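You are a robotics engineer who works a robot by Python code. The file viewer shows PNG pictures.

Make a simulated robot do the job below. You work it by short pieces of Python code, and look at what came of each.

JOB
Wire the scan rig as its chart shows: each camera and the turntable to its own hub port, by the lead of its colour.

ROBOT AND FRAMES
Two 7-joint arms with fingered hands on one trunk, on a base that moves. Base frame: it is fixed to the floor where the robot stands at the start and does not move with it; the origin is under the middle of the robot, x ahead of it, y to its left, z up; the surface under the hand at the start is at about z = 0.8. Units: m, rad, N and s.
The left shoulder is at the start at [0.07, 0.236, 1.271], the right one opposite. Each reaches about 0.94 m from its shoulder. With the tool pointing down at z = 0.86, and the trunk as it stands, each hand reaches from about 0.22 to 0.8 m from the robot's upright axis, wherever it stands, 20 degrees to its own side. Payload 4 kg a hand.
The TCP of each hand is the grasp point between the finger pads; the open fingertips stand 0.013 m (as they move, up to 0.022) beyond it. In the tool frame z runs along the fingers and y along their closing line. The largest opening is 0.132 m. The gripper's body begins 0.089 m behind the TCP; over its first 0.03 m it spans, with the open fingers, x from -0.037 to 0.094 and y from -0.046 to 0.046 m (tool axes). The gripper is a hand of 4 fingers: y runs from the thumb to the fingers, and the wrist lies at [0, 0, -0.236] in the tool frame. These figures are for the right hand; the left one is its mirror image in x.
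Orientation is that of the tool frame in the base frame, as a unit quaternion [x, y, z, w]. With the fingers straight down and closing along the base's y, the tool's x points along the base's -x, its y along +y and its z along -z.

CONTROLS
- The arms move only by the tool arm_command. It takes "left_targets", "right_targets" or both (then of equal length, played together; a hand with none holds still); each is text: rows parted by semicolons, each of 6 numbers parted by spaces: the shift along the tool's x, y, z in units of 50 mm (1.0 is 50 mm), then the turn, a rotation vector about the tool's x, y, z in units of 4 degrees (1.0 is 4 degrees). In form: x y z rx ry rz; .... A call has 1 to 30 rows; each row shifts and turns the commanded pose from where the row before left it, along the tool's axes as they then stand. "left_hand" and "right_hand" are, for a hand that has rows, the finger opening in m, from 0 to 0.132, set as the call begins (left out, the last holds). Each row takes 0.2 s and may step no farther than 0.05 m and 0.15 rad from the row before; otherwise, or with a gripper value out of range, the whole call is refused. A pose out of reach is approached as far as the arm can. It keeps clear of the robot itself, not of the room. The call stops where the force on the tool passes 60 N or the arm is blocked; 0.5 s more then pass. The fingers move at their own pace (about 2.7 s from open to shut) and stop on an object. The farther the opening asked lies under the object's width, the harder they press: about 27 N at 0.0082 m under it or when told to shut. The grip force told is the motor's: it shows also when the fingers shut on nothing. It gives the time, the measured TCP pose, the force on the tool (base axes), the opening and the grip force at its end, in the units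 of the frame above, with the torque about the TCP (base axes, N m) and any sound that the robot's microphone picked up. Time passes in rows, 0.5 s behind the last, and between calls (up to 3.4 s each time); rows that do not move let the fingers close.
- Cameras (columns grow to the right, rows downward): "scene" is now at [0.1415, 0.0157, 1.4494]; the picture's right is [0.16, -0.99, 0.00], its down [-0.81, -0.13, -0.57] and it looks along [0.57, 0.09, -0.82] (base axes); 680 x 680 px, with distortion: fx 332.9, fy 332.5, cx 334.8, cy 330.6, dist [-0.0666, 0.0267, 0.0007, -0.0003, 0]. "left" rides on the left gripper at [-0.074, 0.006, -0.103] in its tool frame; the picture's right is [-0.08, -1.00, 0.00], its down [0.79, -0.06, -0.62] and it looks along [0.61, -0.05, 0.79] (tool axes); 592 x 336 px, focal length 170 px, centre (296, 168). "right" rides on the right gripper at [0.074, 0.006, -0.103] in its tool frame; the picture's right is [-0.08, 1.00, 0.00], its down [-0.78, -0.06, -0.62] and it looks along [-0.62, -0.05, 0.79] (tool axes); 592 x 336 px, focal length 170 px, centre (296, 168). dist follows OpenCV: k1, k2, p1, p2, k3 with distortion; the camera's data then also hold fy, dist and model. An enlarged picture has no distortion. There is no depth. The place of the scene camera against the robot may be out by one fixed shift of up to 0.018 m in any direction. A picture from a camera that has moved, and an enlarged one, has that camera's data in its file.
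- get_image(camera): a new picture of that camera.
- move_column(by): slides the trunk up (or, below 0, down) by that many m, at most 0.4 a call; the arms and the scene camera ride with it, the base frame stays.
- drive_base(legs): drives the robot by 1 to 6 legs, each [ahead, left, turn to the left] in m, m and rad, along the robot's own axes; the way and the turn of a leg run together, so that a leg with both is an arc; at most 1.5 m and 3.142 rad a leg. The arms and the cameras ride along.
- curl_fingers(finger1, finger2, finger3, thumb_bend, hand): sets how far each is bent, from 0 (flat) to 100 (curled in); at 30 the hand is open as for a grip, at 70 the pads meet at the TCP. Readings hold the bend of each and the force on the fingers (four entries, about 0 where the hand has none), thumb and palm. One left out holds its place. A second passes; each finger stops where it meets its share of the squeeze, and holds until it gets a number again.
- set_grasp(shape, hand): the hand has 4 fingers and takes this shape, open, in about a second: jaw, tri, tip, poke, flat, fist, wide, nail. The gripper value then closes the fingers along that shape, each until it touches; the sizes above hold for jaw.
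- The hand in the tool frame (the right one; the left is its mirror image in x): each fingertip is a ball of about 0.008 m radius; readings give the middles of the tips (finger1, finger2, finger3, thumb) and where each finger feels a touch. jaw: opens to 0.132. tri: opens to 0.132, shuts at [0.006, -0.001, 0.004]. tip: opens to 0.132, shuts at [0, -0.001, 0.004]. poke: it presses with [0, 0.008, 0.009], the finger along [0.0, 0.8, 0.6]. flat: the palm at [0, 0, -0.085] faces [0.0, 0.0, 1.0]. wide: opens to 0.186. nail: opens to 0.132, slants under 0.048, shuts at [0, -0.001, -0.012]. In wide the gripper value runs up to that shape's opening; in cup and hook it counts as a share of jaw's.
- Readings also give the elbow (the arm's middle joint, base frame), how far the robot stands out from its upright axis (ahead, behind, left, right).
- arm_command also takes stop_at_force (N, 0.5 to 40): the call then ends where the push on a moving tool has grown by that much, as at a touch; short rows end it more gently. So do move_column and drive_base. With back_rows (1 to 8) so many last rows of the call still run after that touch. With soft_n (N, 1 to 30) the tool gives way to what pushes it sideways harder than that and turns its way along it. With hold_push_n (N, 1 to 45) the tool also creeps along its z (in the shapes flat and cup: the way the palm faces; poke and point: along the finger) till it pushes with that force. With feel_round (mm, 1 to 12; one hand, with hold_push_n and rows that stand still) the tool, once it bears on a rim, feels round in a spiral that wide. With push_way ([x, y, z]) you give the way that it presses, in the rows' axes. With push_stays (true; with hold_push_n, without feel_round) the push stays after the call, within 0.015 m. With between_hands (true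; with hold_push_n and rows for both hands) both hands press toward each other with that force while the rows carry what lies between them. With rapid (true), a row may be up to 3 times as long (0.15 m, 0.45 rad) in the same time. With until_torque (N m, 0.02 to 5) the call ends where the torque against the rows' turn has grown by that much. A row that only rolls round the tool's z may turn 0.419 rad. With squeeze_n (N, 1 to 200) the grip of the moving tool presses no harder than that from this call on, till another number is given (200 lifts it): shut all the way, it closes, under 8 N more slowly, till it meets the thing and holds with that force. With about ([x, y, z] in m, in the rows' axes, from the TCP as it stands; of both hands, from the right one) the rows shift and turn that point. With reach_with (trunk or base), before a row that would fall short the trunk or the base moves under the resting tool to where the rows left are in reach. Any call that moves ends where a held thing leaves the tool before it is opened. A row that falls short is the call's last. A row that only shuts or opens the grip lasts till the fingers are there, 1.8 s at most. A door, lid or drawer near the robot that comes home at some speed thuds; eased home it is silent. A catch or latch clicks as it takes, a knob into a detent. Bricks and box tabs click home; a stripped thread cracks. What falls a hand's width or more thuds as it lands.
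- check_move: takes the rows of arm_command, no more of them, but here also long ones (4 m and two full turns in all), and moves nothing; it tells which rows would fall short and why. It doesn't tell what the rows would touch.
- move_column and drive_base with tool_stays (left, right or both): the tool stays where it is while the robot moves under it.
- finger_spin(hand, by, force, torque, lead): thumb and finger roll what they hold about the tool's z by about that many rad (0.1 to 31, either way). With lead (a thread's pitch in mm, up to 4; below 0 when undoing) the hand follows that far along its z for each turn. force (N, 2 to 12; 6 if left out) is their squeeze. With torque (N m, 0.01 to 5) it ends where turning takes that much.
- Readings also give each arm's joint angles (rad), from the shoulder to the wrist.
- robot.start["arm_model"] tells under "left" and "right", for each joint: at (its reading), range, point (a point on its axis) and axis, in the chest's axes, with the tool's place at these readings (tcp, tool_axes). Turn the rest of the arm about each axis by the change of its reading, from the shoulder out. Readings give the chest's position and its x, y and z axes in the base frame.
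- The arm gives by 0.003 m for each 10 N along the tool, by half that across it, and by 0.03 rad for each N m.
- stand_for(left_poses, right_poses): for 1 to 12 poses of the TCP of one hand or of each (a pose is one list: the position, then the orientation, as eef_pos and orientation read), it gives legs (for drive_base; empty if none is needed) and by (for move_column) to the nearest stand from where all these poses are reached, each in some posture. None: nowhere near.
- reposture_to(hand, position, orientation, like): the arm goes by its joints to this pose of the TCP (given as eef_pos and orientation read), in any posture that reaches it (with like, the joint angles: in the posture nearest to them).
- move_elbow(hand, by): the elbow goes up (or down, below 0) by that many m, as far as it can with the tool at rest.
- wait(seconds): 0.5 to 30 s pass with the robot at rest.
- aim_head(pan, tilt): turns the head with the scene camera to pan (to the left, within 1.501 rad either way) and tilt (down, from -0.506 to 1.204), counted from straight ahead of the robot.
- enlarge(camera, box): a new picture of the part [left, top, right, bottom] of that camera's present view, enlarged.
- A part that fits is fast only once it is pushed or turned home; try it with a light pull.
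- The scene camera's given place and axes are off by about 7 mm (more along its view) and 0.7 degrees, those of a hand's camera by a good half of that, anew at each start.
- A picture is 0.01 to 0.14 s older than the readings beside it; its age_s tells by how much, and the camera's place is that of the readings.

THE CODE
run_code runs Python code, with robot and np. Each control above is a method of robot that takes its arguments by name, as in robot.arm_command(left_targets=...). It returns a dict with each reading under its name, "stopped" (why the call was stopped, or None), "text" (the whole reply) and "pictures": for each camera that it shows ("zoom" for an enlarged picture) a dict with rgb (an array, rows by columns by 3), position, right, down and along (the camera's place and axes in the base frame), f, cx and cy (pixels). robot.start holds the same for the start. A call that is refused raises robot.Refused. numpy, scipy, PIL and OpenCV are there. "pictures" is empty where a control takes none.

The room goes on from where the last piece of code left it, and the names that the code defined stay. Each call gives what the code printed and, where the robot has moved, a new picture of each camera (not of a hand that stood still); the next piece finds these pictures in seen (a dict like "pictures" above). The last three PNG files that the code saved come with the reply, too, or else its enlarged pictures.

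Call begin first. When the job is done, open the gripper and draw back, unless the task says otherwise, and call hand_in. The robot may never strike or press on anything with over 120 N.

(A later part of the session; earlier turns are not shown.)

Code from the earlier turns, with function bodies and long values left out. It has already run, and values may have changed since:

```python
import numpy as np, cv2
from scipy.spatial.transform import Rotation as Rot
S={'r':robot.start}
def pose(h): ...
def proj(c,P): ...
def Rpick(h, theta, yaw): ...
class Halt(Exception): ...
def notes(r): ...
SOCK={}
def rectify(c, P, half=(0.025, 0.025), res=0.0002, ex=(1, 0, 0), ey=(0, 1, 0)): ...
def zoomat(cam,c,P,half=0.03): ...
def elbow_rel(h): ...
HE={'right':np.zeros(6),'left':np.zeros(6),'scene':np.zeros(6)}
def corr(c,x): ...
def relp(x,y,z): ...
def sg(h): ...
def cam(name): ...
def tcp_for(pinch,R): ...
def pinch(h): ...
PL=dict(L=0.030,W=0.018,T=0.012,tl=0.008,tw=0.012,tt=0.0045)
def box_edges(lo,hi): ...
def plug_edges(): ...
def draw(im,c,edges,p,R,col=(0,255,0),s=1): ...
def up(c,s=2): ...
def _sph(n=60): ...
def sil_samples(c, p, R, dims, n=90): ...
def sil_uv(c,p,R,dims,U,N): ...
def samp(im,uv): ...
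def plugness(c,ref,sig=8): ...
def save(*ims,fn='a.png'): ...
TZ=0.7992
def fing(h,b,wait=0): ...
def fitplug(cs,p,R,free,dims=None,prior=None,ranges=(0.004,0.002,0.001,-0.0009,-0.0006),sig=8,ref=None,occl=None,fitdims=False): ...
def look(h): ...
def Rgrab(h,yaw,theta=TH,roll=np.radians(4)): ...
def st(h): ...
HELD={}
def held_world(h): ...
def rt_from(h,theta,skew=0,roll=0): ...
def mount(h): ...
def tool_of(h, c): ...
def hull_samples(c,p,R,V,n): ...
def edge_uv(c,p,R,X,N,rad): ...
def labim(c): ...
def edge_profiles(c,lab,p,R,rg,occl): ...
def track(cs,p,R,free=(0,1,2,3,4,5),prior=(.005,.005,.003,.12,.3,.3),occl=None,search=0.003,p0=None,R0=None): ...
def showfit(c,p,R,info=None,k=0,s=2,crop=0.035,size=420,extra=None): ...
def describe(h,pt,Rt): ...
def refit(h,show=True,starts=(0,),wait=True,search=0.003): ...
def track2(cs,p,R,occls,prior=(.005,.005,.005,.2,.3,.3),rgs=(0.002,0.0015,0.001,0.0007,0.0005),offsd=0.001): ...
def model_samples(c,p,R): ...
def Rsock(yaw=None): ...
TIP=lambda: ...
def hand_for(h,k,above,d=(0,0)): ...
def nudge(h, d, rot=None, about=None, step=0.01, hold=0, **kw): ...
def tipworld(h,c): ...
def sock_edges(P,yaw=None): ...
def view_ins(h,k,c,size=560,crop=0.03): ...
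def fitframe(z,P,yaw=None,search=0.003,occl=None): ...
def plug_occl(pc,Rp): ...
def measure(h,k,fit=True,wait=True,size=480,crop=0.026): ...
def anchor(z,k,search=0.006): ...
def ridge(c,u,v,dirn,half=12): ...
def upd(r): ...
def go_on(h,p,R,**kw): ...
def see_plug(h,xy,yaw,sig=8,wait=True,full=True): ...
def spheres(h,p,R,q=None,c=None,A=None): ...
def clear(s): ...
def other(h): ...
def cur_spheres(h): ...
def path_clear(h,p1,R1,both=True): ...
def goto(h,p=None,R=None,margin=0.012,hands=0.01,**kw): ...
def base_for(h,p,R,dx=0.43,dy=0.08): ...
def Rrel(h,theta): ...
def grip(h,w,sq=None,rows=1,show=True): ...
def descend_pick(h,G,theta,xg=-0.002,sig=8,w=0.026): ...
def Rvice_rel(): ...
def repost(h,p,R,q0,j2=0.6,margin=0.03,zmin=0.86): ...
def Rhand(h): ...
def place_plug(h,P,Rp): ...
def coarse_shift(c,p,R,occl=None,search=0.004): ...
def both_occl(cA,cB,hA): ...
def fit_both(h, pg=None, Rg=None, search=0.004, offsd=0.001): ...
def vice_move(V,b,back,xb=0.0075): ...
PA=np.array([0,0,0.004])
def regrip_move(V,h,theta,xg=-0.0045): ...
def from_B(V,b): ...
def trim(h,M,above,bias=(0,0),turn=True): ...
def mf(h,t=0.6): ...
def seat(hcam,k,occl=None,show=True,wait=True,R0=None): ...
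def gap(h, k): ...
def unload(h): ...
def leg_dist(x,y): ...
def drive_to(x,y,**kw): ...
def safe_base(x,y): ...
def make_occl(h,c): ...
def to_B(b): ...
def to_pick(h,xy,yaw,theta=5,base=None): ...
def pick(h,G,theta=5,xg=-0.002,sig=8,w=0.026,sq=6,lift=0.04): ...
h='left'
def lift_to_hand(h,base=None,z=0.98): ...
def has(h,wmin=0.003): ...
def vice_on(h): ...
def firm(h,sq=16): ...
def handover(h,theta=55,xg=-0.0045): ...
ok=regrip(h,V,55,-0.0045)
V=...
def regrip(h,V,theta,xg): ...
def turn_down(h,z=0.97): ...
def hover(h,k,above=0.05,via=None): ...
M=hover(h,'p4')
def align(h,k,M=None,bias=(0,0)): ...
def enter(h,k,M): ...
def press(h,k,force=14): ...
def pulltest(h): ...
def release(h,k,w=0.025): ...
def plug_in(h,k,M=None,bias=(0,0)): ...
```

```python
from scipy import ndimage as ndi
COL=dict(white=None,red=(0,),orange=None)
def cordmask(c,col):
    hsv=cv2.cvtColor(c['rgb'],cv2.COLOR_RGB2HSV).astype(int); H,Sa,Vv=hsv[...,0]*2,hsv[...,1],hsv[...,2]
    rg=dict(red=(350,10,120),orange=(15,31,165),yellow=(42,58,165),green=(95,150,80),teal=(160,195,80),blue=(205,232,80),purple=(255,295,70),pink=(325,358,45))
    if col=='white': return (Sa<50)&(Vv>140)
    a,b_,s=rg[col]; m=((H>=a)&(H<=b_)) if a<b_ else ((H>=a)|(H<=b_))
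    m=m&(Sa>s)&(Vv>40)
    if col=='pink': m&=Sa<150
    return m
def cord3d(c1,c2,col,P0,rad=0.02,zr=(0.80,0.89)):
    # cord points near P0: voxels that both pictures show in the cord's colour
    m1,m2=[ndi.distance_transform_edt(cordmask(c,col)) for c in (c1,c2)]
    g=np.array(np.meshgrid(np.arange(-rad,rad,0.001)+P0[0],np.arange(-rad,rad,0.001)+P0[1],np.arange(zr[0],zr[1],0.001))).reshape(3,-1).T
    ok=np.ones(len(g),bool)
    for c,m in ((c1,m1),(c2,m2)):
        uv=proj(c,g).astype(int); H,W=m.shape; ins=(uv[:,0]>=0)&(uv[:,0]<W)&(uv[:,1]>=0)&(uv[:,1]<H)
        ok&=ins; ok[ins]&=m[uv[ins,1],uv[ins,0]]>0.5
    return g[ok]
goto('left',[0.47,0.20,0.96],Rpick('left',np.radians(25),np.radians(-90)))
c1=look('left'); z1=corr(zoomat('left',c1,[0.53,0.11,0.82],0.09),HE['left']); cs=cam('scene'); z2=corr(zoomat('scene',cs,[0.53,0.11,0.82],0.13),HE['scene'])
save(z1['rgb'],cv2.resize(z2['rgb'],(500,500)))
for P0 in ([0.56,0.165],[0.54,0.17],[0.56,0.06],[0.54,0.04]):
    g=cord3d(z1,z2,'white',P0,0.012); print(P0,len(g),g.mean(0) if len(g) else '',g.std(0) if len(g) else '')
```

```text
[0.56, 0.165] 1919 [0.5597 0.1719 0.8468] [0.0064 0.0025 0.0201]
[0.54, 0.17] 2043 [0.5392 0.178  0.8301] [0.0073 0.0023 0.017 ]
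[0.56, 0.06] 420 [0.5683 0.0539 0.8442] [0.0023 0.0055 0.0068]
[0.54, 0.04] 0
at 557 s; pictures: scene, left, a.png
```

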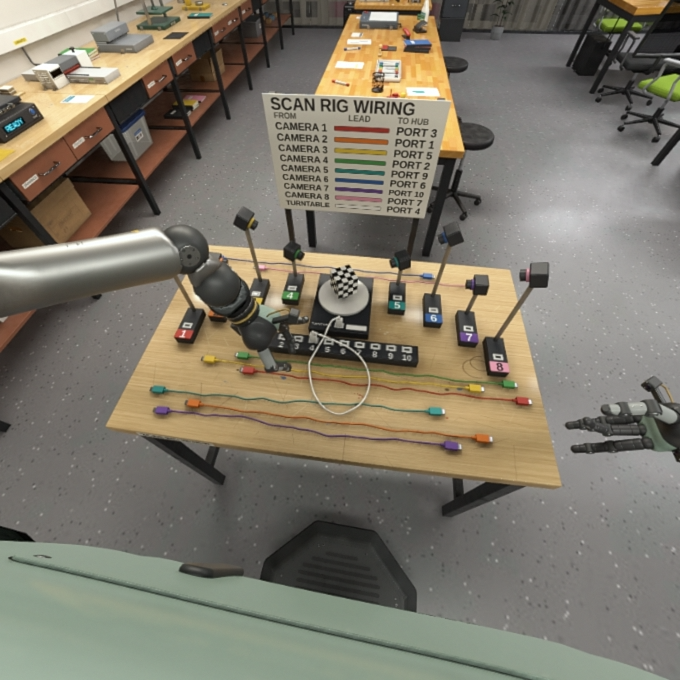

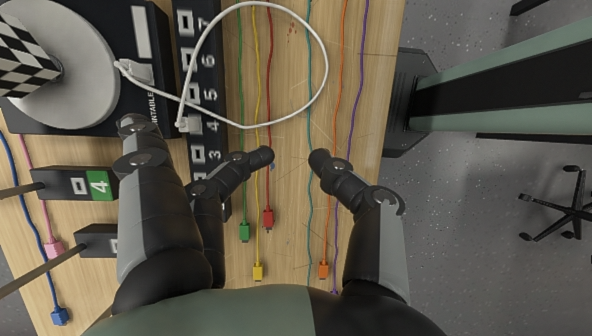

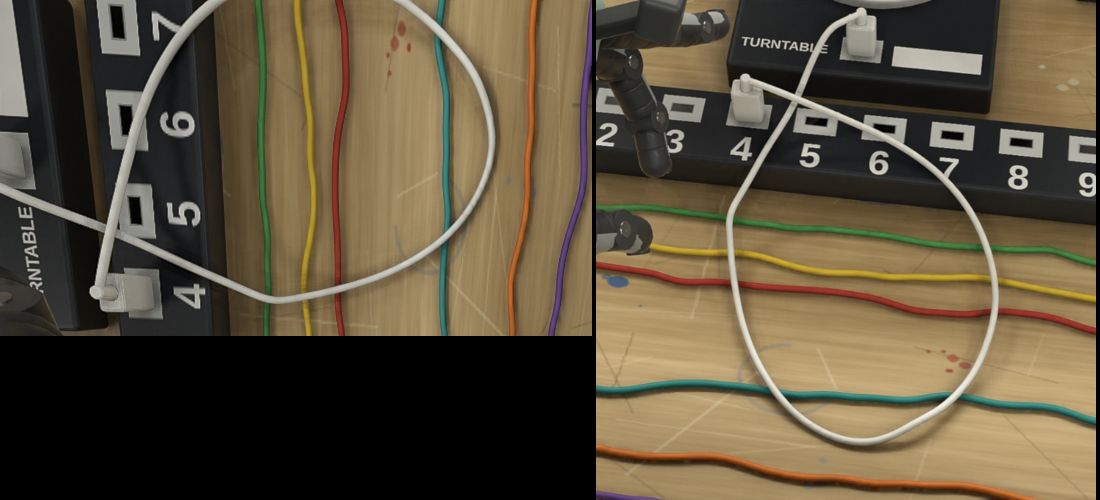

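```python
def wrap(a): return (a+np.pi)%(2*np.pi)-np.pi
def camyaw(h,R):
    v=R.apply([-sg(h),0,0]); return np.arctan2(v[1],v[0])
def j7_for(h,R): return wrap(0.73+sg(h)*wrap(camyaw(h,R)-np.pi))
def to_pick(h,xy,yaw,theta=5,base=None,z=0.88):
    R=Rot.from_euler('z',yaw)*Rrel(h,theta); P=np.array([xy[0],xy[1],z])
    bx,by=safe_base(*base_for(h,tcp_for(P,R),R,dx=0.42,dy=0.10)) if base is None else base
    j7=j7_for(h,R); p0=relp(0.48,sg(h)*0.10,1.02)
    if abs(S['r'][h+'_joint angles'][6]-j7)>1.2 or (pose(h)[1].inv()*R).magnitude()>1.3: repost(h,p0,R,[1.3,0.5,-1.8,1.5,-1.1,-0.1,j7],j2=0.5)
    else: goto(h,p0,R)
    grip(h,0.026,show=False)
    drive_to(bx,by)
    goto(h,tcp_for(P+[0,0,0.06],R),R); goto(h,tcp_for(P,R),R,step=0.02); print('  q',np.round(S['r'][h+'_joint angles'],2),'elbow',elbow_rel(h))
def see_plug(h,xy,yaw,sig=8,wait=True,full=True):
    c=look(h) if wait else cam(h); p=np.array([xy[0],xy[1],TZ+0.006]); z=corr(zoomat(h,c,p,0.04),HE[h]); oc=make_occl(h,c); best=None
    for dy in (0,0.2,-0.2):
        p1,R1,info=fitplug([z],p,Rot.from_euler('z',yaw+dy),[0,1,5],sig=sig,occl=oc,ranges=(0.007,0.004,0.002,0.001))
        for dx in (0,0.0015,-0.0015,0.003,-0.003):
            pp,Rp,info=track([z],p1+R1.apply([dx,0,0]),R1,free=(0,1,5),occl=oc,search=0)
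            sc=info['inl']/info['tot']
            if best is None or sc>best[0]: best=(sc,pp,Rp,info)
            if sc>0.8: break
        if best[0]>0.65: break
    sc,pp,Rp,info=best
    print('  plug',pp,'yaw %.1f'%np.degrees(Rp.as_euler('xyz')[2]),'fit %d/%d'%(info['inl'],info['tot']),info['med'])
    if full:
        p6,R6,i6=track([z],pp,Rp,occl=oc,search=0); print('   6dof',p6,R6.as_euler('xyz',True).round(1),'%d/%d'%(i6['inl'],i6['tot']),i6['med'])
    return dict(p=pp,R=Rp,yaw=Rp.as_euler('xyz')[2],sc=sc,c=c,z=z,im=showfit(z,pp,Rp,info,crop=0.04,size=420))
h='left'
to_pick(h,(0.503,0.34),np.radians(90))
G=see_plug(h,(0.503,0.34),np.radians(90)); save(G['im'])
```

```text
base [0.0103, 0.1782, -0.005] None
  q [ 1.46  0.38 -2.17  1.56 -1.01 -0.13 -0.38] elbow [ 0.3954  0.3434 -0.0551]
  plug [0.5028 0.338  0.8052] yaw 94.3 fit 84/102 0.059
   6dof [0.5028 0.338  0.8044] [ 0.5 -3.5 94.3] 89/102 0.028
at 566 s; pictures: scene, right, left, a.png
```

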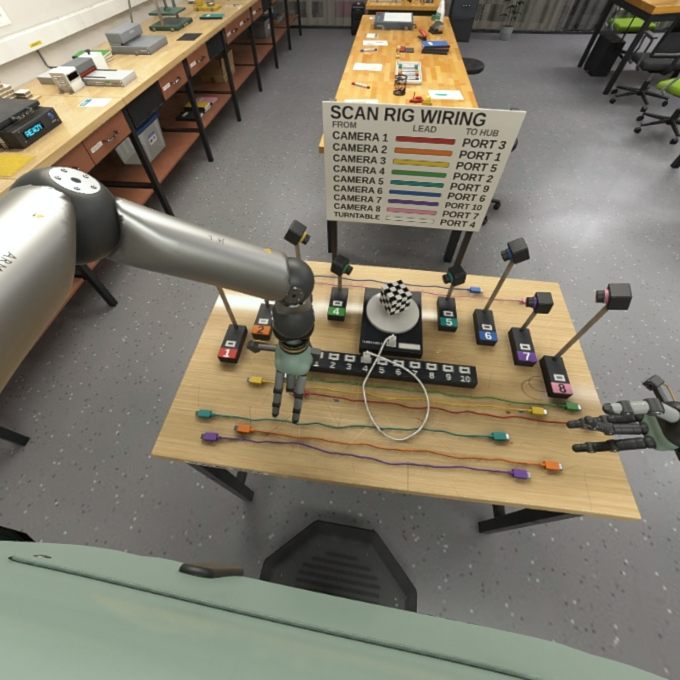

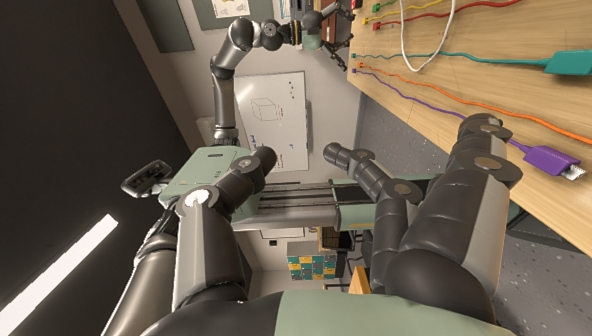

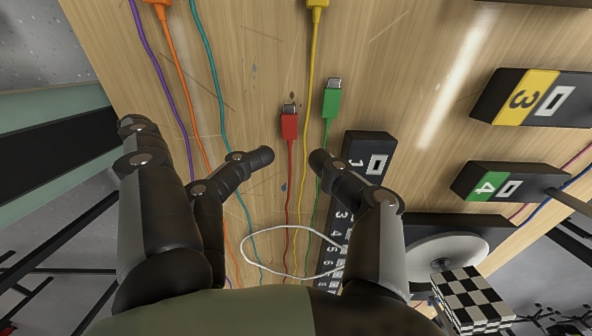

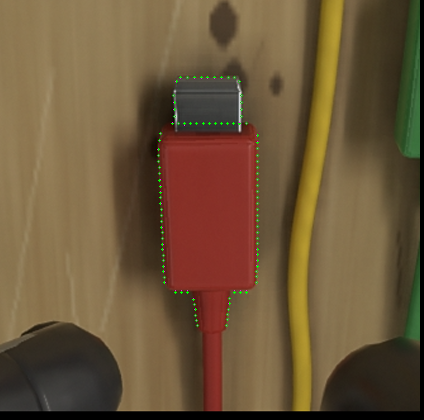

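```python
F=pick(h,G,xg=0.006)
```

```text
plug [0.5037 0.3382 0.8052] yaw 94.2 fit 74/99 0.055
  touch True [-0.48  0.13  1.22] None
  plug [0.5022 0.3372 0.8052] yaw 94.2 fit 75/95 0.071
  in tool [ 0.0064 -0.0004  0.0098] theta 4.5 skew -0.2 roll -0.2 tips (mm) [[6.0, 22.6, 5.8], [5.3, -22.6, 7.3]]
  grip left t 574.1 w 0.0143 g 5.9 tips [0.0002, 0.0137, 0.0052] [-0.0001, -0.0165, 0.0028] ff [0.0, 6.0, 0.0, 0.0, 6.0, 0.0] F [0.5, -0.1, 1.7]
  fit 47/68 0.022  in tool [ 0.0069 -0.0007  0.01  ] theta -0.0 skew -0.7 roll 0.8 tips (mm) [[6.5, 14.4, 5.0], [7.2, -15.8, 6.9]]
at 577 s; pictures: scene, left, a.png
```

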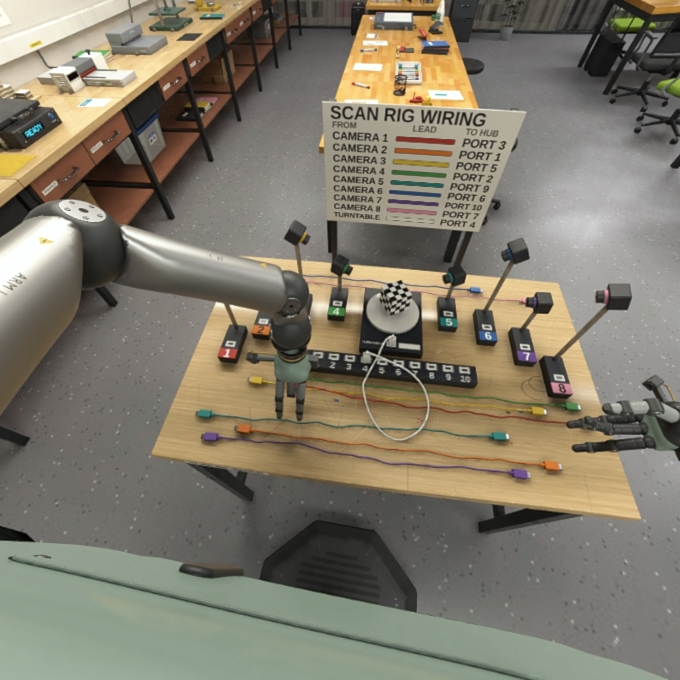

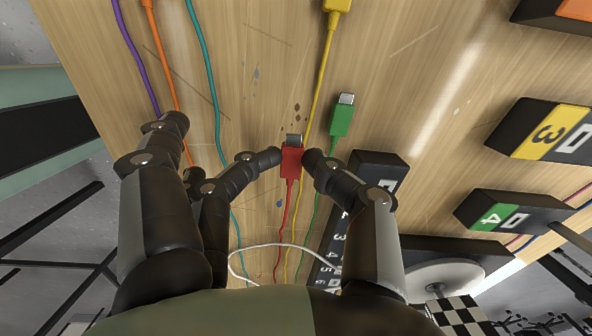

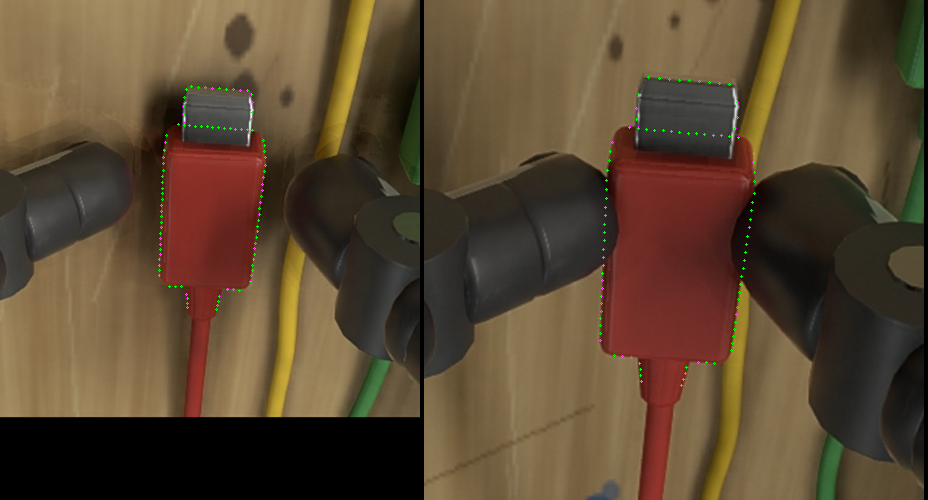

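```python
def Rface_rel():
    z=np.array([1.,0,0]); y=np.array([0,0,-1.]); return Rot.from_matrix(np.c_[np.cross(y,z),y,z])
def Rhand2(h,pitch=15): return Rot.from_euler('z',sg(h)*np.pi/2)*Rot.from_euler('y',np.radians(pitch))
def face_stand(h,base=None,z=0.98):
    b=other(h); p,R=pose(h); goto(h,[p[0],p[1],0.93],step=0.015)
    goto(h,*place_plug(h,relp(0.48,sg(h)*0.03,z),Rhand2(h)),step=0.02)
    if base is not None: drive_to(*base)
    pt,Rt=HELD[h]; p,R=pose(h); pg,Rg=p+R.apply(pt),R*Rt; RB=Rg*Rface_rel()
    grip(b,0.034,show=False)
    goto(b,tcp_for(pg+Rg.apply([-0.13,0,0]),RB),RB,hands=0.005); goto(b,tcp_for(pg+Rg.apply([-0.06,0,0]),RB),RB,hands=-0.005,step=0.02)
    refit(h,show=False,starts=(0,10,-10)); V=fit_both(h,search=0.003); HELD[h]=V['inA']; save(*V['ims']); return V
V=face_stand(h,(-0.12,0.22))
```

```text
base [-0.1248, 0.221, -0.0] None
   start 0 0.78 0.069  in tool [ 0.0065 -0.0008  0.0105] theta 0.3 skew -0.0 roll 1.1 tips (mm) [[6.3, 14.4, 5.7], [6.6, -15.9, 7.5]]
   start 10 0.65 0.047  in tool [ 0.0081 -0.001   0.0064] theta 0.9 skew 0.6 roll 2.8 tips (mm) [[8.0, 14.6, 2.0], [7.9, -15.7, 2.9]]
   start -10 0.69 0.054  in tool [ 0.0067 -0.0008  0.0089] theta -10.8 skew 0.3 roll 1.5 tips (mm) [[7.2, 14.4, 2.8], [7.8, -15.9, 4.2]]
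  fit 53/68 0.069  in tool [ 0.0065 -0.0008  0.0105] theta 0.3 skew -0.0 roll 1.1 tips (mm) [[6.3, 14.4, 5.7], [6.6, -15.9, 7.5]]
  two views 83 [58, 43] 0.036 offset [ 2.9 -7.5 -0.4]  in tool [ 0.0069 -0.0008  0.0112] theta 0.7 skew 0.1 roll 2.3 tips (mm) [[6.7, 14.3, 6.7], [6.9, -16.0, 7.9]]
at 594 s; pictures: scene, right, left, a.png
```

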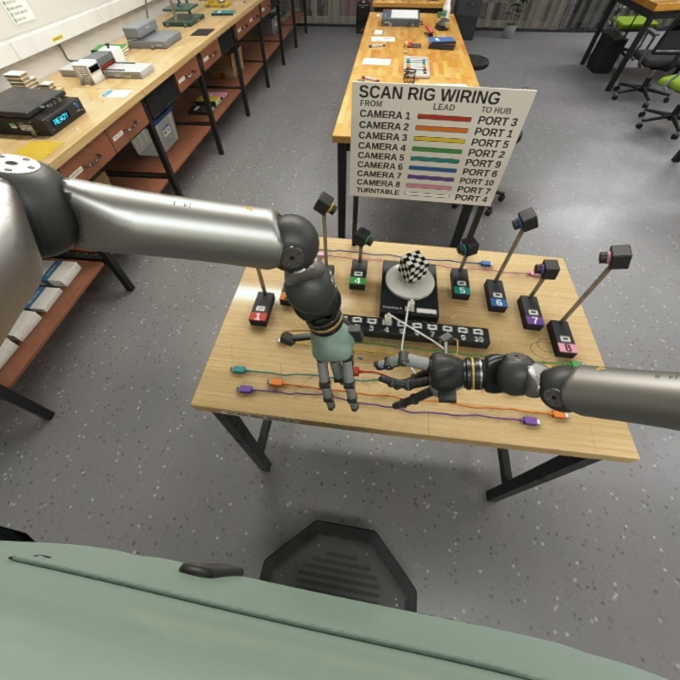

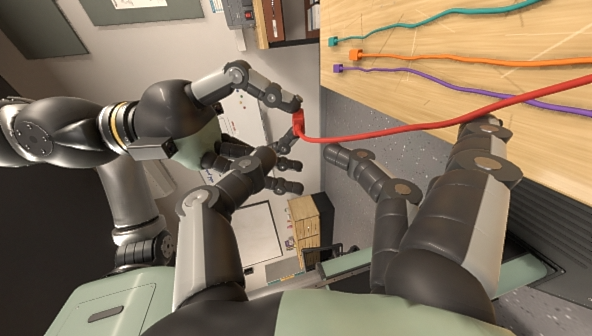

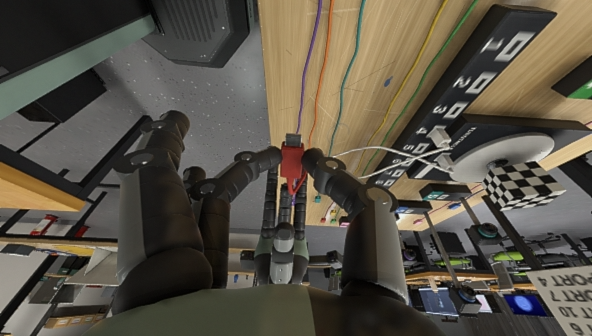

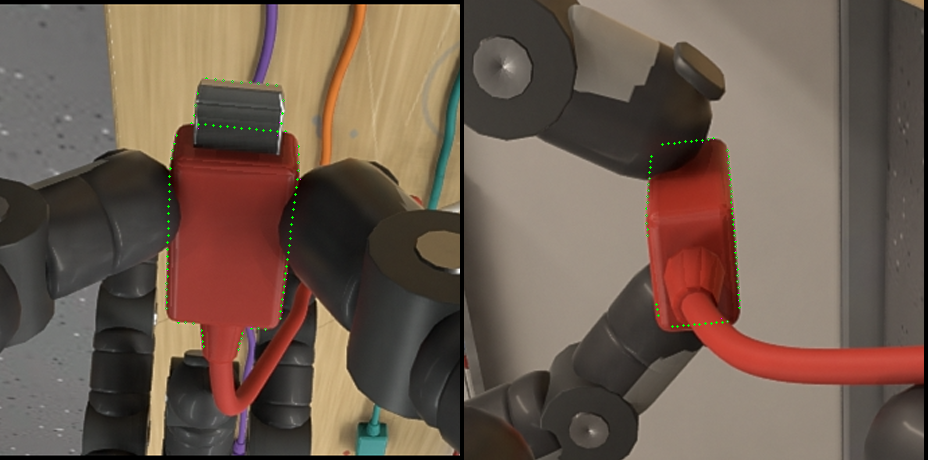

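```python
_fit_both=fit_both
def fit_both(h,pg=None,Rg=None,**kw):
    V=_fit_both(h,pg,Rg,**kw); b=other(h); zB=V['info']['cs'][1]; bp,bR=V['toolB']
    cB=V['cB']=cam(b); b0,_=tool_of(b,cB); off=bp-b0; d=V['p']-cB['position']; d/=np.linalg.norm(d)
    al=off@d; off=off-d*(al-np.clip(al,-0.001,0.001)); bp=b0+off; V['off']=off
    V['toolB']=(bp,bR); V['inB']=(bR.inv().apply(V['p']-bp),bR.inv()*V['R']); return V
def face_move(V,b,back=0,xb=-0.006):
    bp,bR=V['toolB']; P=bp+bR.apply(PA); tgt=V['p']+V['R'].apply([xb-back,0,0]); RB=V['R']*Rface_rel()
    return nudge(b,tgt-P,rot=(RB*bR.inv()).as_rotvec(),about=P,step=0.01)
b='right'
V=fit_both(h,search=0.003); print(V['off']); HELD[h]=V['inA']
face_move(V,b)
V2=fit_both(h,search=0.003); print(V2['off'],'pinch in plug frame',V2['inB'][1].inv().apply(PA-V2['inB'][0])*1000); save(*V2['ims'])
```

```text
two views 79 [58, 43] 0.07 offset [ 2.8 -7.3 -0.7]  in tool [ 0.0071 -0.0009  0.0117] theta 0.3 skew 0.3 roll 3.1 tips (mm) [[6.9, 14.2, 7.3], [7.1, -16.1, 8.1]]
[ 0.0003 -0.0016 -0.0023]
  two views 74 [46, 36] 0.047 offset [ 1.1 -2.6 -1. ]  in tool [ 0.0063 -0.0008  0.011 ] theta -2.9 skew 0.2 roll 1.3 tips (mm) [[6.5, 14.4, 5.8], [6.8, -15.9, 7.5]]
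[ 0.0002 -0.0015 -0.0014] pinch in plug frame [-6.4715 -1.7005 -0.1049]
at 606 s; pictures: scene, right, a.png
```

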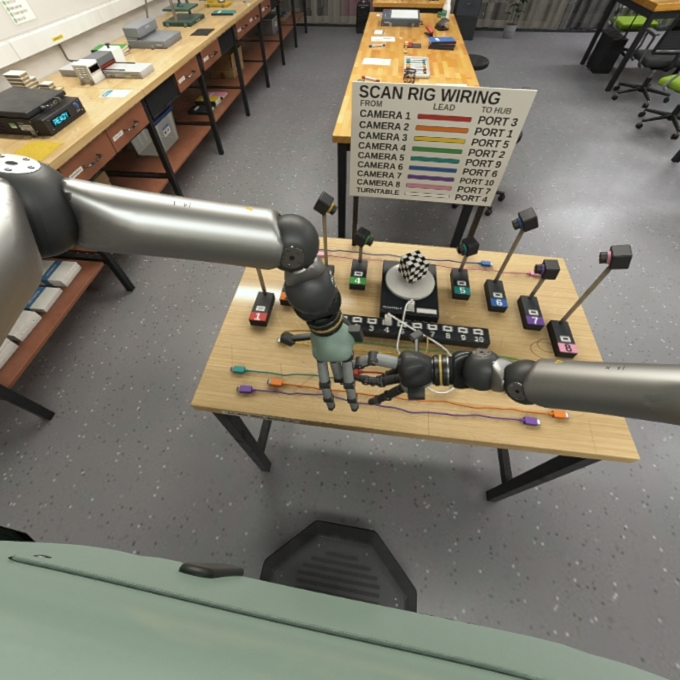

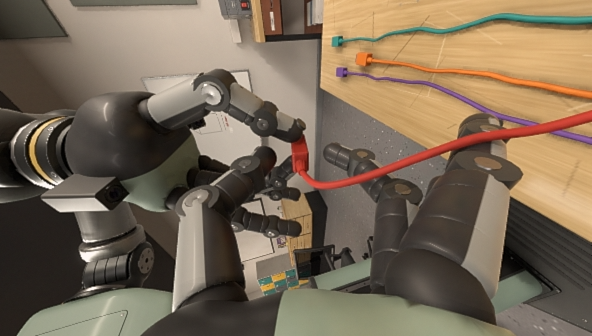

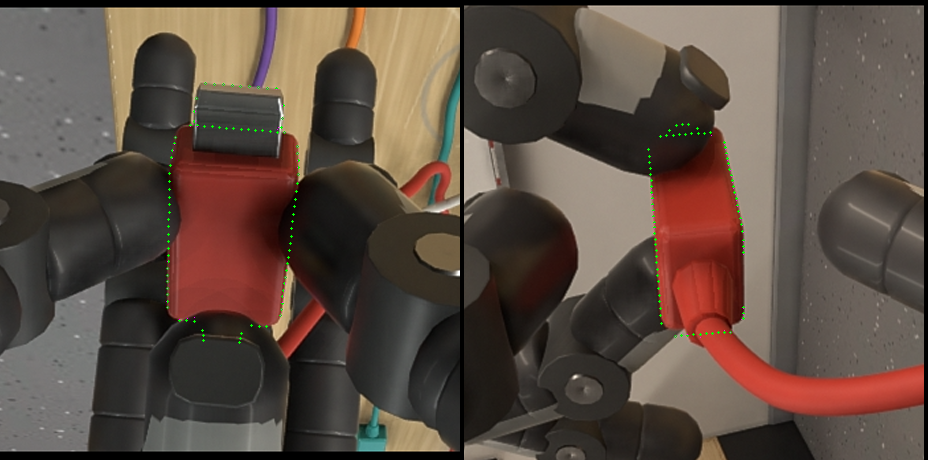

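```python
FLIP=Rot.from_euler('x',np.pi)
_describe=describe
def describe(h,pt,Rt):
    if abs(Rt.apply([0,0,1])[1])<0.7: return _describe(h,pt,Rt)
    loc=Rt.inv().apply(PA-pt); ax=Rt.apply([1,0,0])
    print('  face grip: pinch in plug (mm)',(loc*1000).round(1),'axis lean x,y %.1f %.1f'%tuple(np.degrees(np.arcsin(ax[:2]))),'twist %.1f'%np.degrees(np.arcsin(Rt.apply([0,0,1])[0])))
def park_A(h):
    p,R=pose(h); goto(h,relp(0.44,sg(h)*0.36,1.06),R)
def face_take(h,V,sq=16):
    b=other(h)
    grip(b,0.0,sq=8,rows=4,show=False); grip(b,0.0,sq=8,rows=1,show=False)
    if not has(b): st(b); raise Halt('not taken')
    grip(h,0.030,rows=3,show=False); p,R=pose(h); nudge(h,R.apply([0,0,-0.025])+V['R'].apply([0.012,0,0]),step=0.01); nudge(h,R.apply([0,0,-0.01])+V['R'].apply([0.03,0,0]),step=0.015)
    grip(b,0.0,sq=12,rows=3,show=False); grip(b,0.0,sq=sq,rows=4,show=False)
    upd(robot.curl_fingers(finger1=0,finger3=0,hand=b)); r=upd(robot.wait(seconds=3)); print('  idle',r[b+'_bend'],r[b+'_finger forces'])
    Rt=Rface_rel().inv()*FLIP; HELD[b]=(PA-Rt.apply([-0.006,0,0]),Rt)
    refit(b,show=False); W=fit_both(b,search=0.003); HELD[b]=W['inA']; save(*W['ims'])
    park_A(h); return W
nudge(b,V2['R'].apply([0,0.001,0]))
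W=face_take(h,V2)
```

```text
idle [5.0, 68.0, 7.0, 68.0] [0.1, 15.6, 0.1, 0.1, 15.3, 0.1]
  fit 39/47 0.047  face grip: pinch in plug (mm) [-9.3  1.  -0.8] axis lean x,y -1.7 -6.0 twist 0.6
  two views 76 [43, 50] 0.055 offset [-1.5 -0.2  3.6]  face grip: pinch in plug (mm) [-8.7  0.4 -0.7] axis lean x,y -2.8 -5.8 twist 0.6
at 631 s; pictures: scene, right, left, a.png
```

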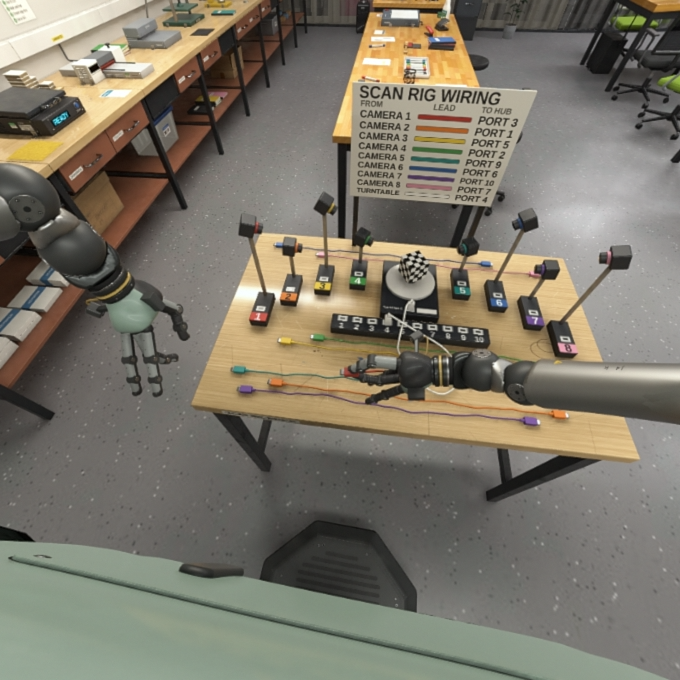

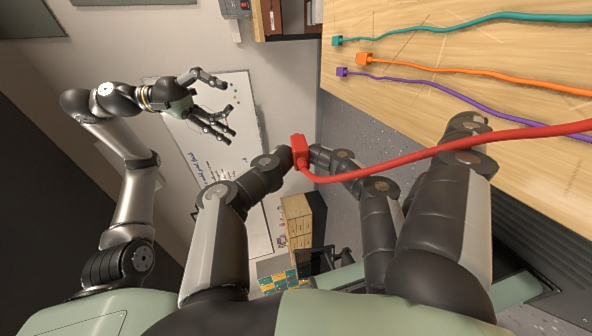

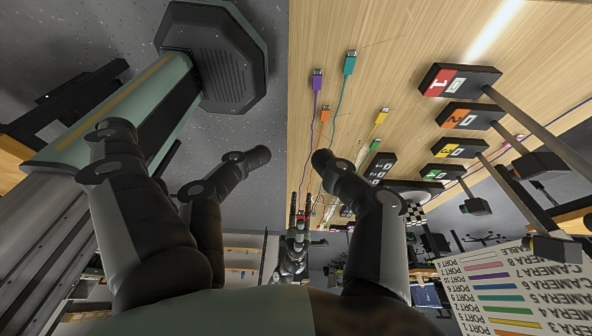

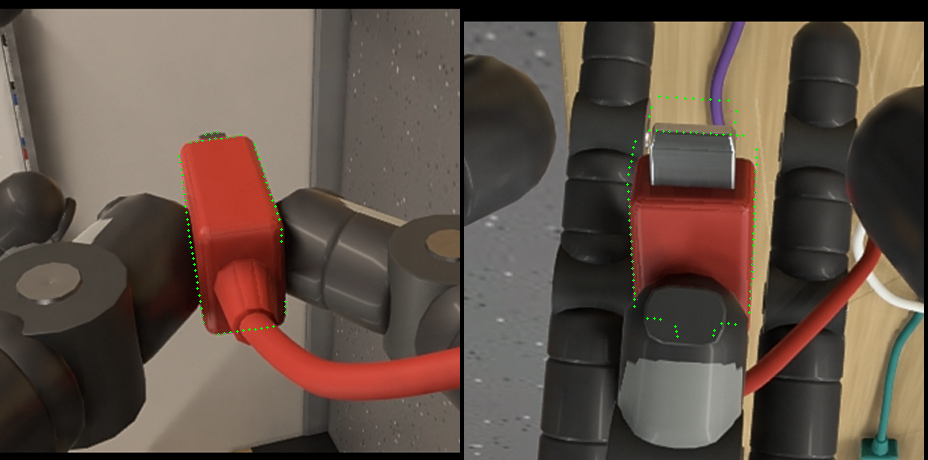

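```python
h='right'
def face_down(h,z=0.97):
    goto(h,*place_plug(h,relp(0.50,sg(h)*0.08,z),Rsock()),step=0.02,astep=0.1)
    print('  q',np.round(S['r'][h+'_joint angles'],2),'elbow',elbow_rel(h))
def stand_for_sock(h,k,dx=0.46,dy=0.10):
    p,R=hand_for(h,k,0.0); return safe_base(*base_for(h,p,R,dx=dx,dy=dy))
face_down(h); print(stand_for_sock(h,'p3'))
drive_to(*stand_for_sock(h,'p3'))
M=hover(h,'p3',0.045)
```

```text
q [ 1.59  0.26 -2.01  1.56 -1.21  0.1  -0.29] elbow [ 0.4077  0.3013 -0.0031]
(np.float64(0.08), np.float64(0.31))
base [0.0818, 0.3092, -0.001] None
  q [ 1.46  0.18 -2.09  1.28 -1.11  0.11 -0.45] elbow [ 0.4112  0.2754 -0.0499]
  fit 33/42 0.035  face grip: pinch in plug (mm) [-8.5  1.  -0.9] axis lean x,y -2.9 -6.2 twist -0.8
  tip-slot mm [ 1.1  1.  43.5] turn needed [0.  0.3 1.4] | frame {'n': [12, 18, 18, 18], 'med': 0.02} [-1.  -0.4  2.8] F [0.16, 0.18, -0.16]
at 648 s; pictures: scene, right, left, a.png
```

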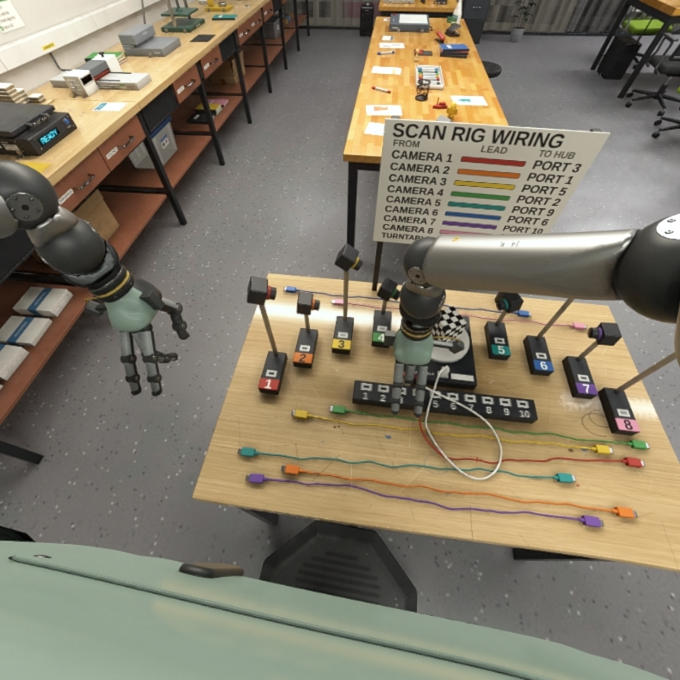

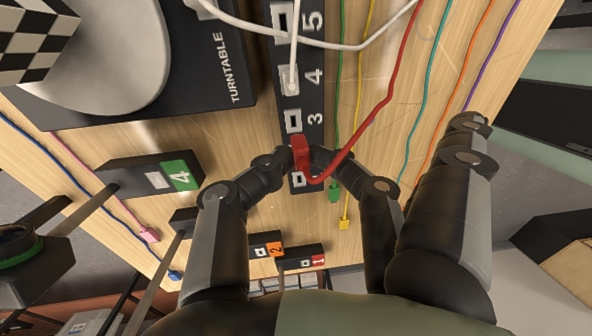

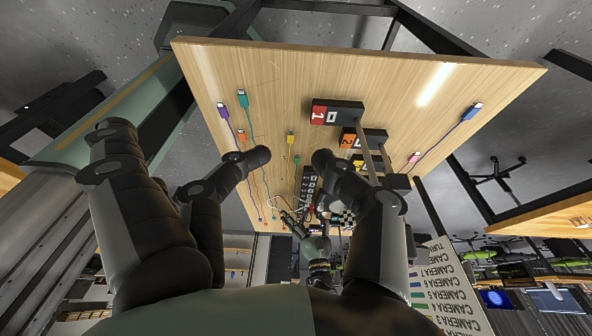

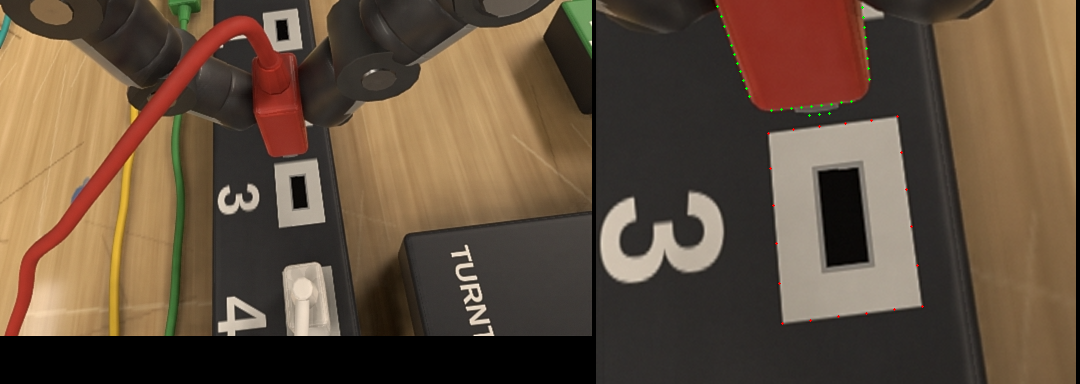

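```python
M=align(h,'p3',M); i0=M['im']; M2=enter(h,'p3',M); st(h); save(i0,M2['im'])
```

```text
fit 36/46 0.034  face grip: pinch in plug (mm) [-9.6  1.2 -1. ] axis lean x,y -3.9 -5.9 twist -0.4
  tip-slot mm [0.4 0.9 9.2] turn needed [-1.3 -0.1  0.2] | frame {'n': [0, 18, 18, 12], 'med': 0.006} [-0.6 -0.4  1.4] F [0.21, 0.4, 0.18]
  fit 36/46 0.026  face grip: pinch in plug (mm) [-9.5  1.2 -0.9] axis lean x,y -4.0 -5.9 twist -0.4
  tip-slot mm [-0.5  0.3  2.8] turn needed [-0.3  0.1  0.2] | frame {'n': [0, 14, 18, 9], 'med': 0.004} [-1.4 -1.6  2.1] F [0.2, 0.52, -0.33]
  tip-slot mm [-0.7  0.6 -5.2] turn needed [-0.3  0.2  0.2] | frame {'n': [0, 11, 18, 9], 'med': 0.006} [-1.3 -1.5  1.5] F [0.92, 0.53, 0.32]
  pinch [0.6059 0.2232 0.858 ] tips [0.0005, 0.0115, 0.0053] [0.0002, -0.0117, 0.0024] ff [0.0, 15.9, 0.0, 0.0, 16.7, 0.0] F [1.8, 0.6, 0.0] touch [None, [0.0, 0.0067, 0.0043], None, [-0.0003, -0.0054, 0.0042]]
at 654 s; pictures: scene, right, a.png
```

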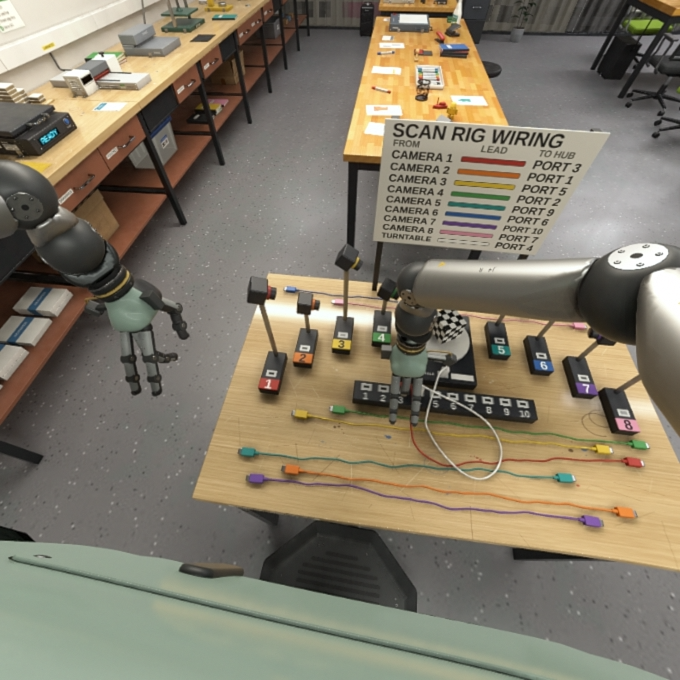

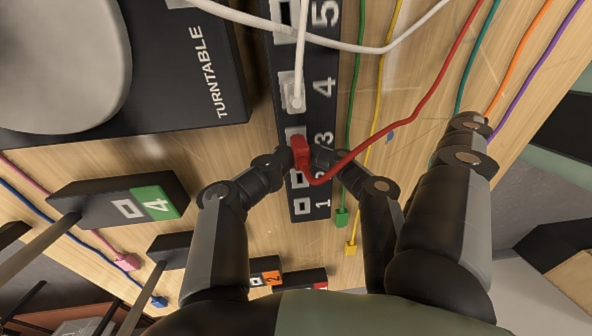

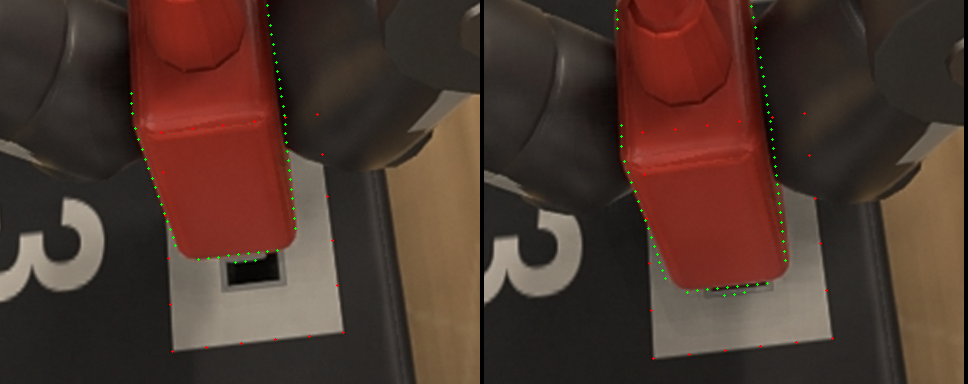

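```python
def gap(h,k):
    c=cam(h); z=corr(zoomat(h,c,SOCK[k]+[0,0,0.012],0.034),HE[h]); Rp=Rsock()
    P,inf=fitframe(z,SOCK[k],occl=plug_occl(SOCK[k]+[0,0,PL['L']/2+0.001],Rp))
    v=z['position']-P; ax=[(Rp.apply([0,0,1]),0.006),(Rp.apply([0,1,0]),0.009),(Rp.apply([0,-1,0]),0.009),(Rp.apply([0,0,-1]),0.006)]
    n,half=max(ax,key=lambda a:a[0]@v); el=np.arctan2(v[2],n@v); d=half-0.0015+0.0015*np.tan(el/2)
    im,back=rectify(z,P+n*d+[0,0,0.006],(0.011,0.015),0.0001,(0,0,1),np.cross(n,[0,0,1])); im=im.copy()
    for k_ in range(0,4): cv2.line(im,(0,170-10*k_),(30 if k_ else 300 if False else 70,170-10*k_),(0,255,255),1)
    return im
def finish(h,k):
    M3,f,i1=press(h,k)
    if M3['e'][2]>-0.0068: save(M3['im'],i1); raise Halt('not deep enough')
    ok=pulltest(h); M3,f,i1=press(h,k,12)
    if not ok: save(M3['im'],i1); raise Halt('does not hold')
    face=abs(HELD[h][1].apply([0,0,1])[1])>0.7
    i2,i3=release(h,k,0.022 if face else 0.025); save(i1,i2,i3)
finish(h,'p3')
```

```text
tip-slot mm [  0.4   2.  -13.4] turn needed [-0.5  0.1  0.3] | frame {'n': [0, 9, 18, 11], 'med': 0.006} [-1.8 -1.1  0.7] F [-0.54, 1.47, 13.79]
  pull [ 1.46  1.24 -2.97]
  tip-slot mm [  0.3   2.1 -13.4] turn needed [-0.4  0.2  0.3] | frame {'n': [0, 9, 18, 11], 'med': 0.004} [-1.7 -1.1  0.7] F [-0.48, 0.34, 11.46]
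at 675 s; pictures: scene, right, a.png
```

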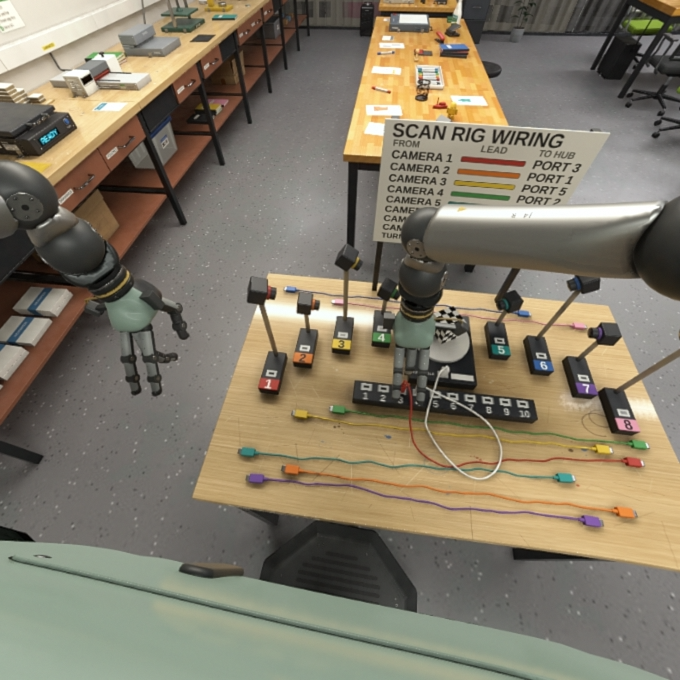

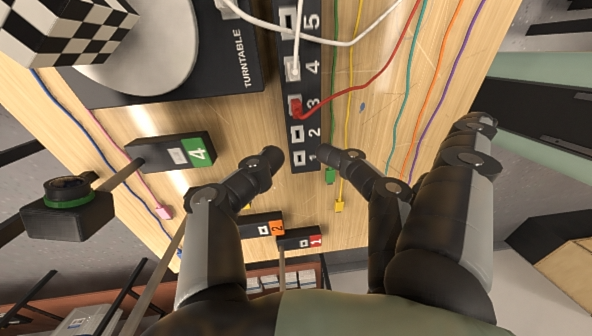

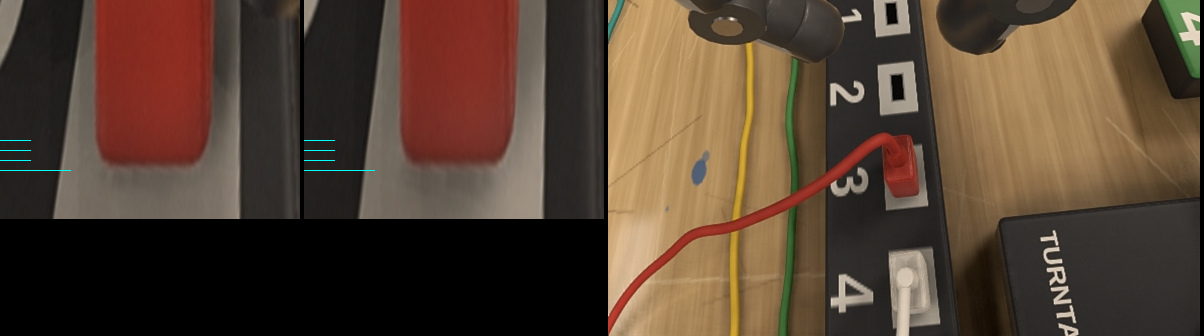

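```python
FR=(0.0091,0.0131); PL['T']=0.0118
def retreat(h):
    p,R=pose(h); goto(h,[min(p[0],0.56),p[1],max(p[2],1.0)],R,step=0.025,margin=0.004)
def face_hand(h,base):
    b=other(h); V=face_stand(h,base)
    face_move(V,b)
    V2=fit_both(h,search=0.003); loc=V2['inB'][1].inv().apply(PA-V2['inB'][0]); print('  pinch in plug frame',(loc*1000).round(1)); save(*V2['ims'],fn='b.png')
    e=loc-[-0.006,0,0]
    if np.linalg.norm(e)>0.005: raise Halt('face approach off')
    if np.linalg.norm(e)>0.001: nudge(b,-0.6*V2['R'].apply(e))
    W=face_take(h,V2); t=np.array(S['r'][b+'_fingertips']); print('  tips apart',round(t[1,1]-t[3,1],4))
    if t[1,1]-t[3,1]>0.0265: raise Halt('something else in the pinch')
    return W
def face_take(h,V,sq=16):
    b=other(h)
    grip(b,0.0,sq=8,rows=4,show=False); grip(b,0.0,sq=8,rows=1,show=False)
    if not has(b): st(b); raise Halt('not taken')
    grip(h,0.030,rows=3,show=False); p,R=pose(h); nudge(h,R.apply([0,0,-0.025])+V['R'].apply([0.012,0,0]),step=0.01); nudge(h,R.apply([0,0,-0.01])+V['R'].apply([0.03,0,0]),step=0.015)
    grip(b,0.0,sq=12,rows=3,show=False); grip(b,0.0,sq=sq,rows=4,show=False)
    upd(robot.curl_fingers(finger1=0,finger3=0,hand=b)); park_A(h); r=upd(robot.wait(seconds=1)); print('  idle',r[b+'_bend'],r[b+'_finger forces'])
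    Rt=Rface_rel().inv()*FLIP; HELD[b]=(PA-Rt.apply([-0.006,0,0]),Rt)
    return refit(b,show=True)
retreat('right'); drive_to(0.0,0.25); to_B('right')
h='left'; to_pick(h,(0.545,0.37),np.radians(90))
G=see_plug(h,(0.545,0.37),np.radians(90),full=False); F=pick(h,G,xg=0.006)
W=face_hand(h,(-0.12,0.25))
h='right'; face_down(h); drive_to(*stand_for_sock(h,'p2')); M=hover(h,'p2',0.045)
```

```text
base [-0.0026, 0.251, 0.003] None
base [0.055, 0.2081, -0.002] None
  q [ 1.41  0.4  -2.12  1.54 -1.03 -0.16 -0.42] elbow [ 0.3897  0.3455 -0.0706]
  plug [0.5449 0.3663 0.8052] yaw 91.8 fit 79/101 0.056
  plug [0.5451 0.3666 0.8052] yaw 91.6 fit 73/99 0.035
  touch True [0.   0.26 0.21] None
  plug [0.5446 0.3665 0.8052] yaw 91.5 fit 59/97 0.097
  in tool [ 0.0049 -0.0004  0.0077] theta 4.7 skew -0.2 roll 0.0 tips (mm) [[4.0, 21.5, 2.0], [5.3, -21.9, 4.1]]
  grip left t 699.6 w 0.0136 g 5.9 tips [0.0004, 0.0141, 0.0054] [-0.0002, -0.017, 0.0037] ff [0.1, 5.8, 0.0, 0.0, 5.8, 0.1] F [0.4, -0.3, -0.6]
  fit 44/72 0.043  in tool [ 0.0084 -0.0008  0.0095] theta 2.9 skew 0.3 roll 1.8 tips (mm) [[7.9, 14.8, 4.9], [8.3, -16.4, 5.7]]
base [-0.1248, 0.2518, -0.001] None
   start 0 0.70 0.046  in tool [ 0.0078 -0.0007  0.0081] theta 0.8 skew 1.8 roll 6.5 tips (mm) [[8.3, 15.3, 3.8], [7.3, -16.1, 3.7]]
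   start 10 0.56 0.066  in tool [ 0.0068 -0.0004  0.0079] theta 17.6 skew 1.0 roll 0.6 tips (mm) [[6.4, 15.4, 3.9], [4.7, -15.8, 6.9]]
   start -10 0.66 0.059  in tool [ 0.0067 -0.0004  0.009 ] theta -6.3 skew 0.7 roll 1.8 tips (mm) [[7.3, 15.4, 2.5], [7.3, -15.9, 5.0]]
  fit 50/71 0.046  in tool [ 0.0078 -0.0007  0.0081] theta 0.8 skew 1.8 roll 6.5 tips (mm) [[8.3, 15.3, 3.8], [7.3, -16.1, 3.7]]
  two views 69 [65, 31] 0.075 offset [ 0.8  3.7 -0.9]  in tool [ 0.0081 -0.0013  0.0085] theta 0.2 skew 1.2 roll 5.1 tips (mm) [[8.0, 15.2, 4.9], [7.7, -16.9, 4.5]]
  two views 65 [63, 34] 0.067 offset [-0.4 -2.6  0. ]  in tool [ 0.0082 -0.001   0.009 ] theta -1.9 skew 0.6 roll 1.8 tips (mm) [[8.1, 15.2, 4.3], [8.3, -16.9, 5.7]]
  pinch in plug frame [-10.3   1.1  -0.2]
  idle [2.0, 68.0, 18.0, 67.0] [0.1, 15.0, 0.0, 0.1, 14.8, 0.0]
  fit 42/49 0.027  face grip: pinch in plug (mm) [-10.5   1.    0.3] axis lean x,y -0.6 -5.2 twist -1.9
  tips apart 0.0243
  q [ 1.53  0.3  -1.94  1.56 -1.23  0.04 -0.38] elbow [ 0.4018  0.3108 -0.0248]
base [0.0722, 0.3199, -0.006] None
  q [ 1.4   0.12 -2.01  1.17 -1.14  0.09 -0.55] elbow [ 0.4096  0.2514 -0.0689]
  fit 36/49 0.054  face grip: pinch in plug (mm) [-10.6   1.    0.1] axis lean x,y -1.0 -6.2 twist -1.9
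  tip-slot mm [ 2.   0.  44.3] turn needed [-0.3  0.7 -0.1] | frame {'n': [18, 18, 18, 18], 'med': 0.043} [-0.8 -1.8  1.3] F [0.0, -0.24, -0.33]
at 755 s; pictures: scene, right, left, b.png, a.png
```

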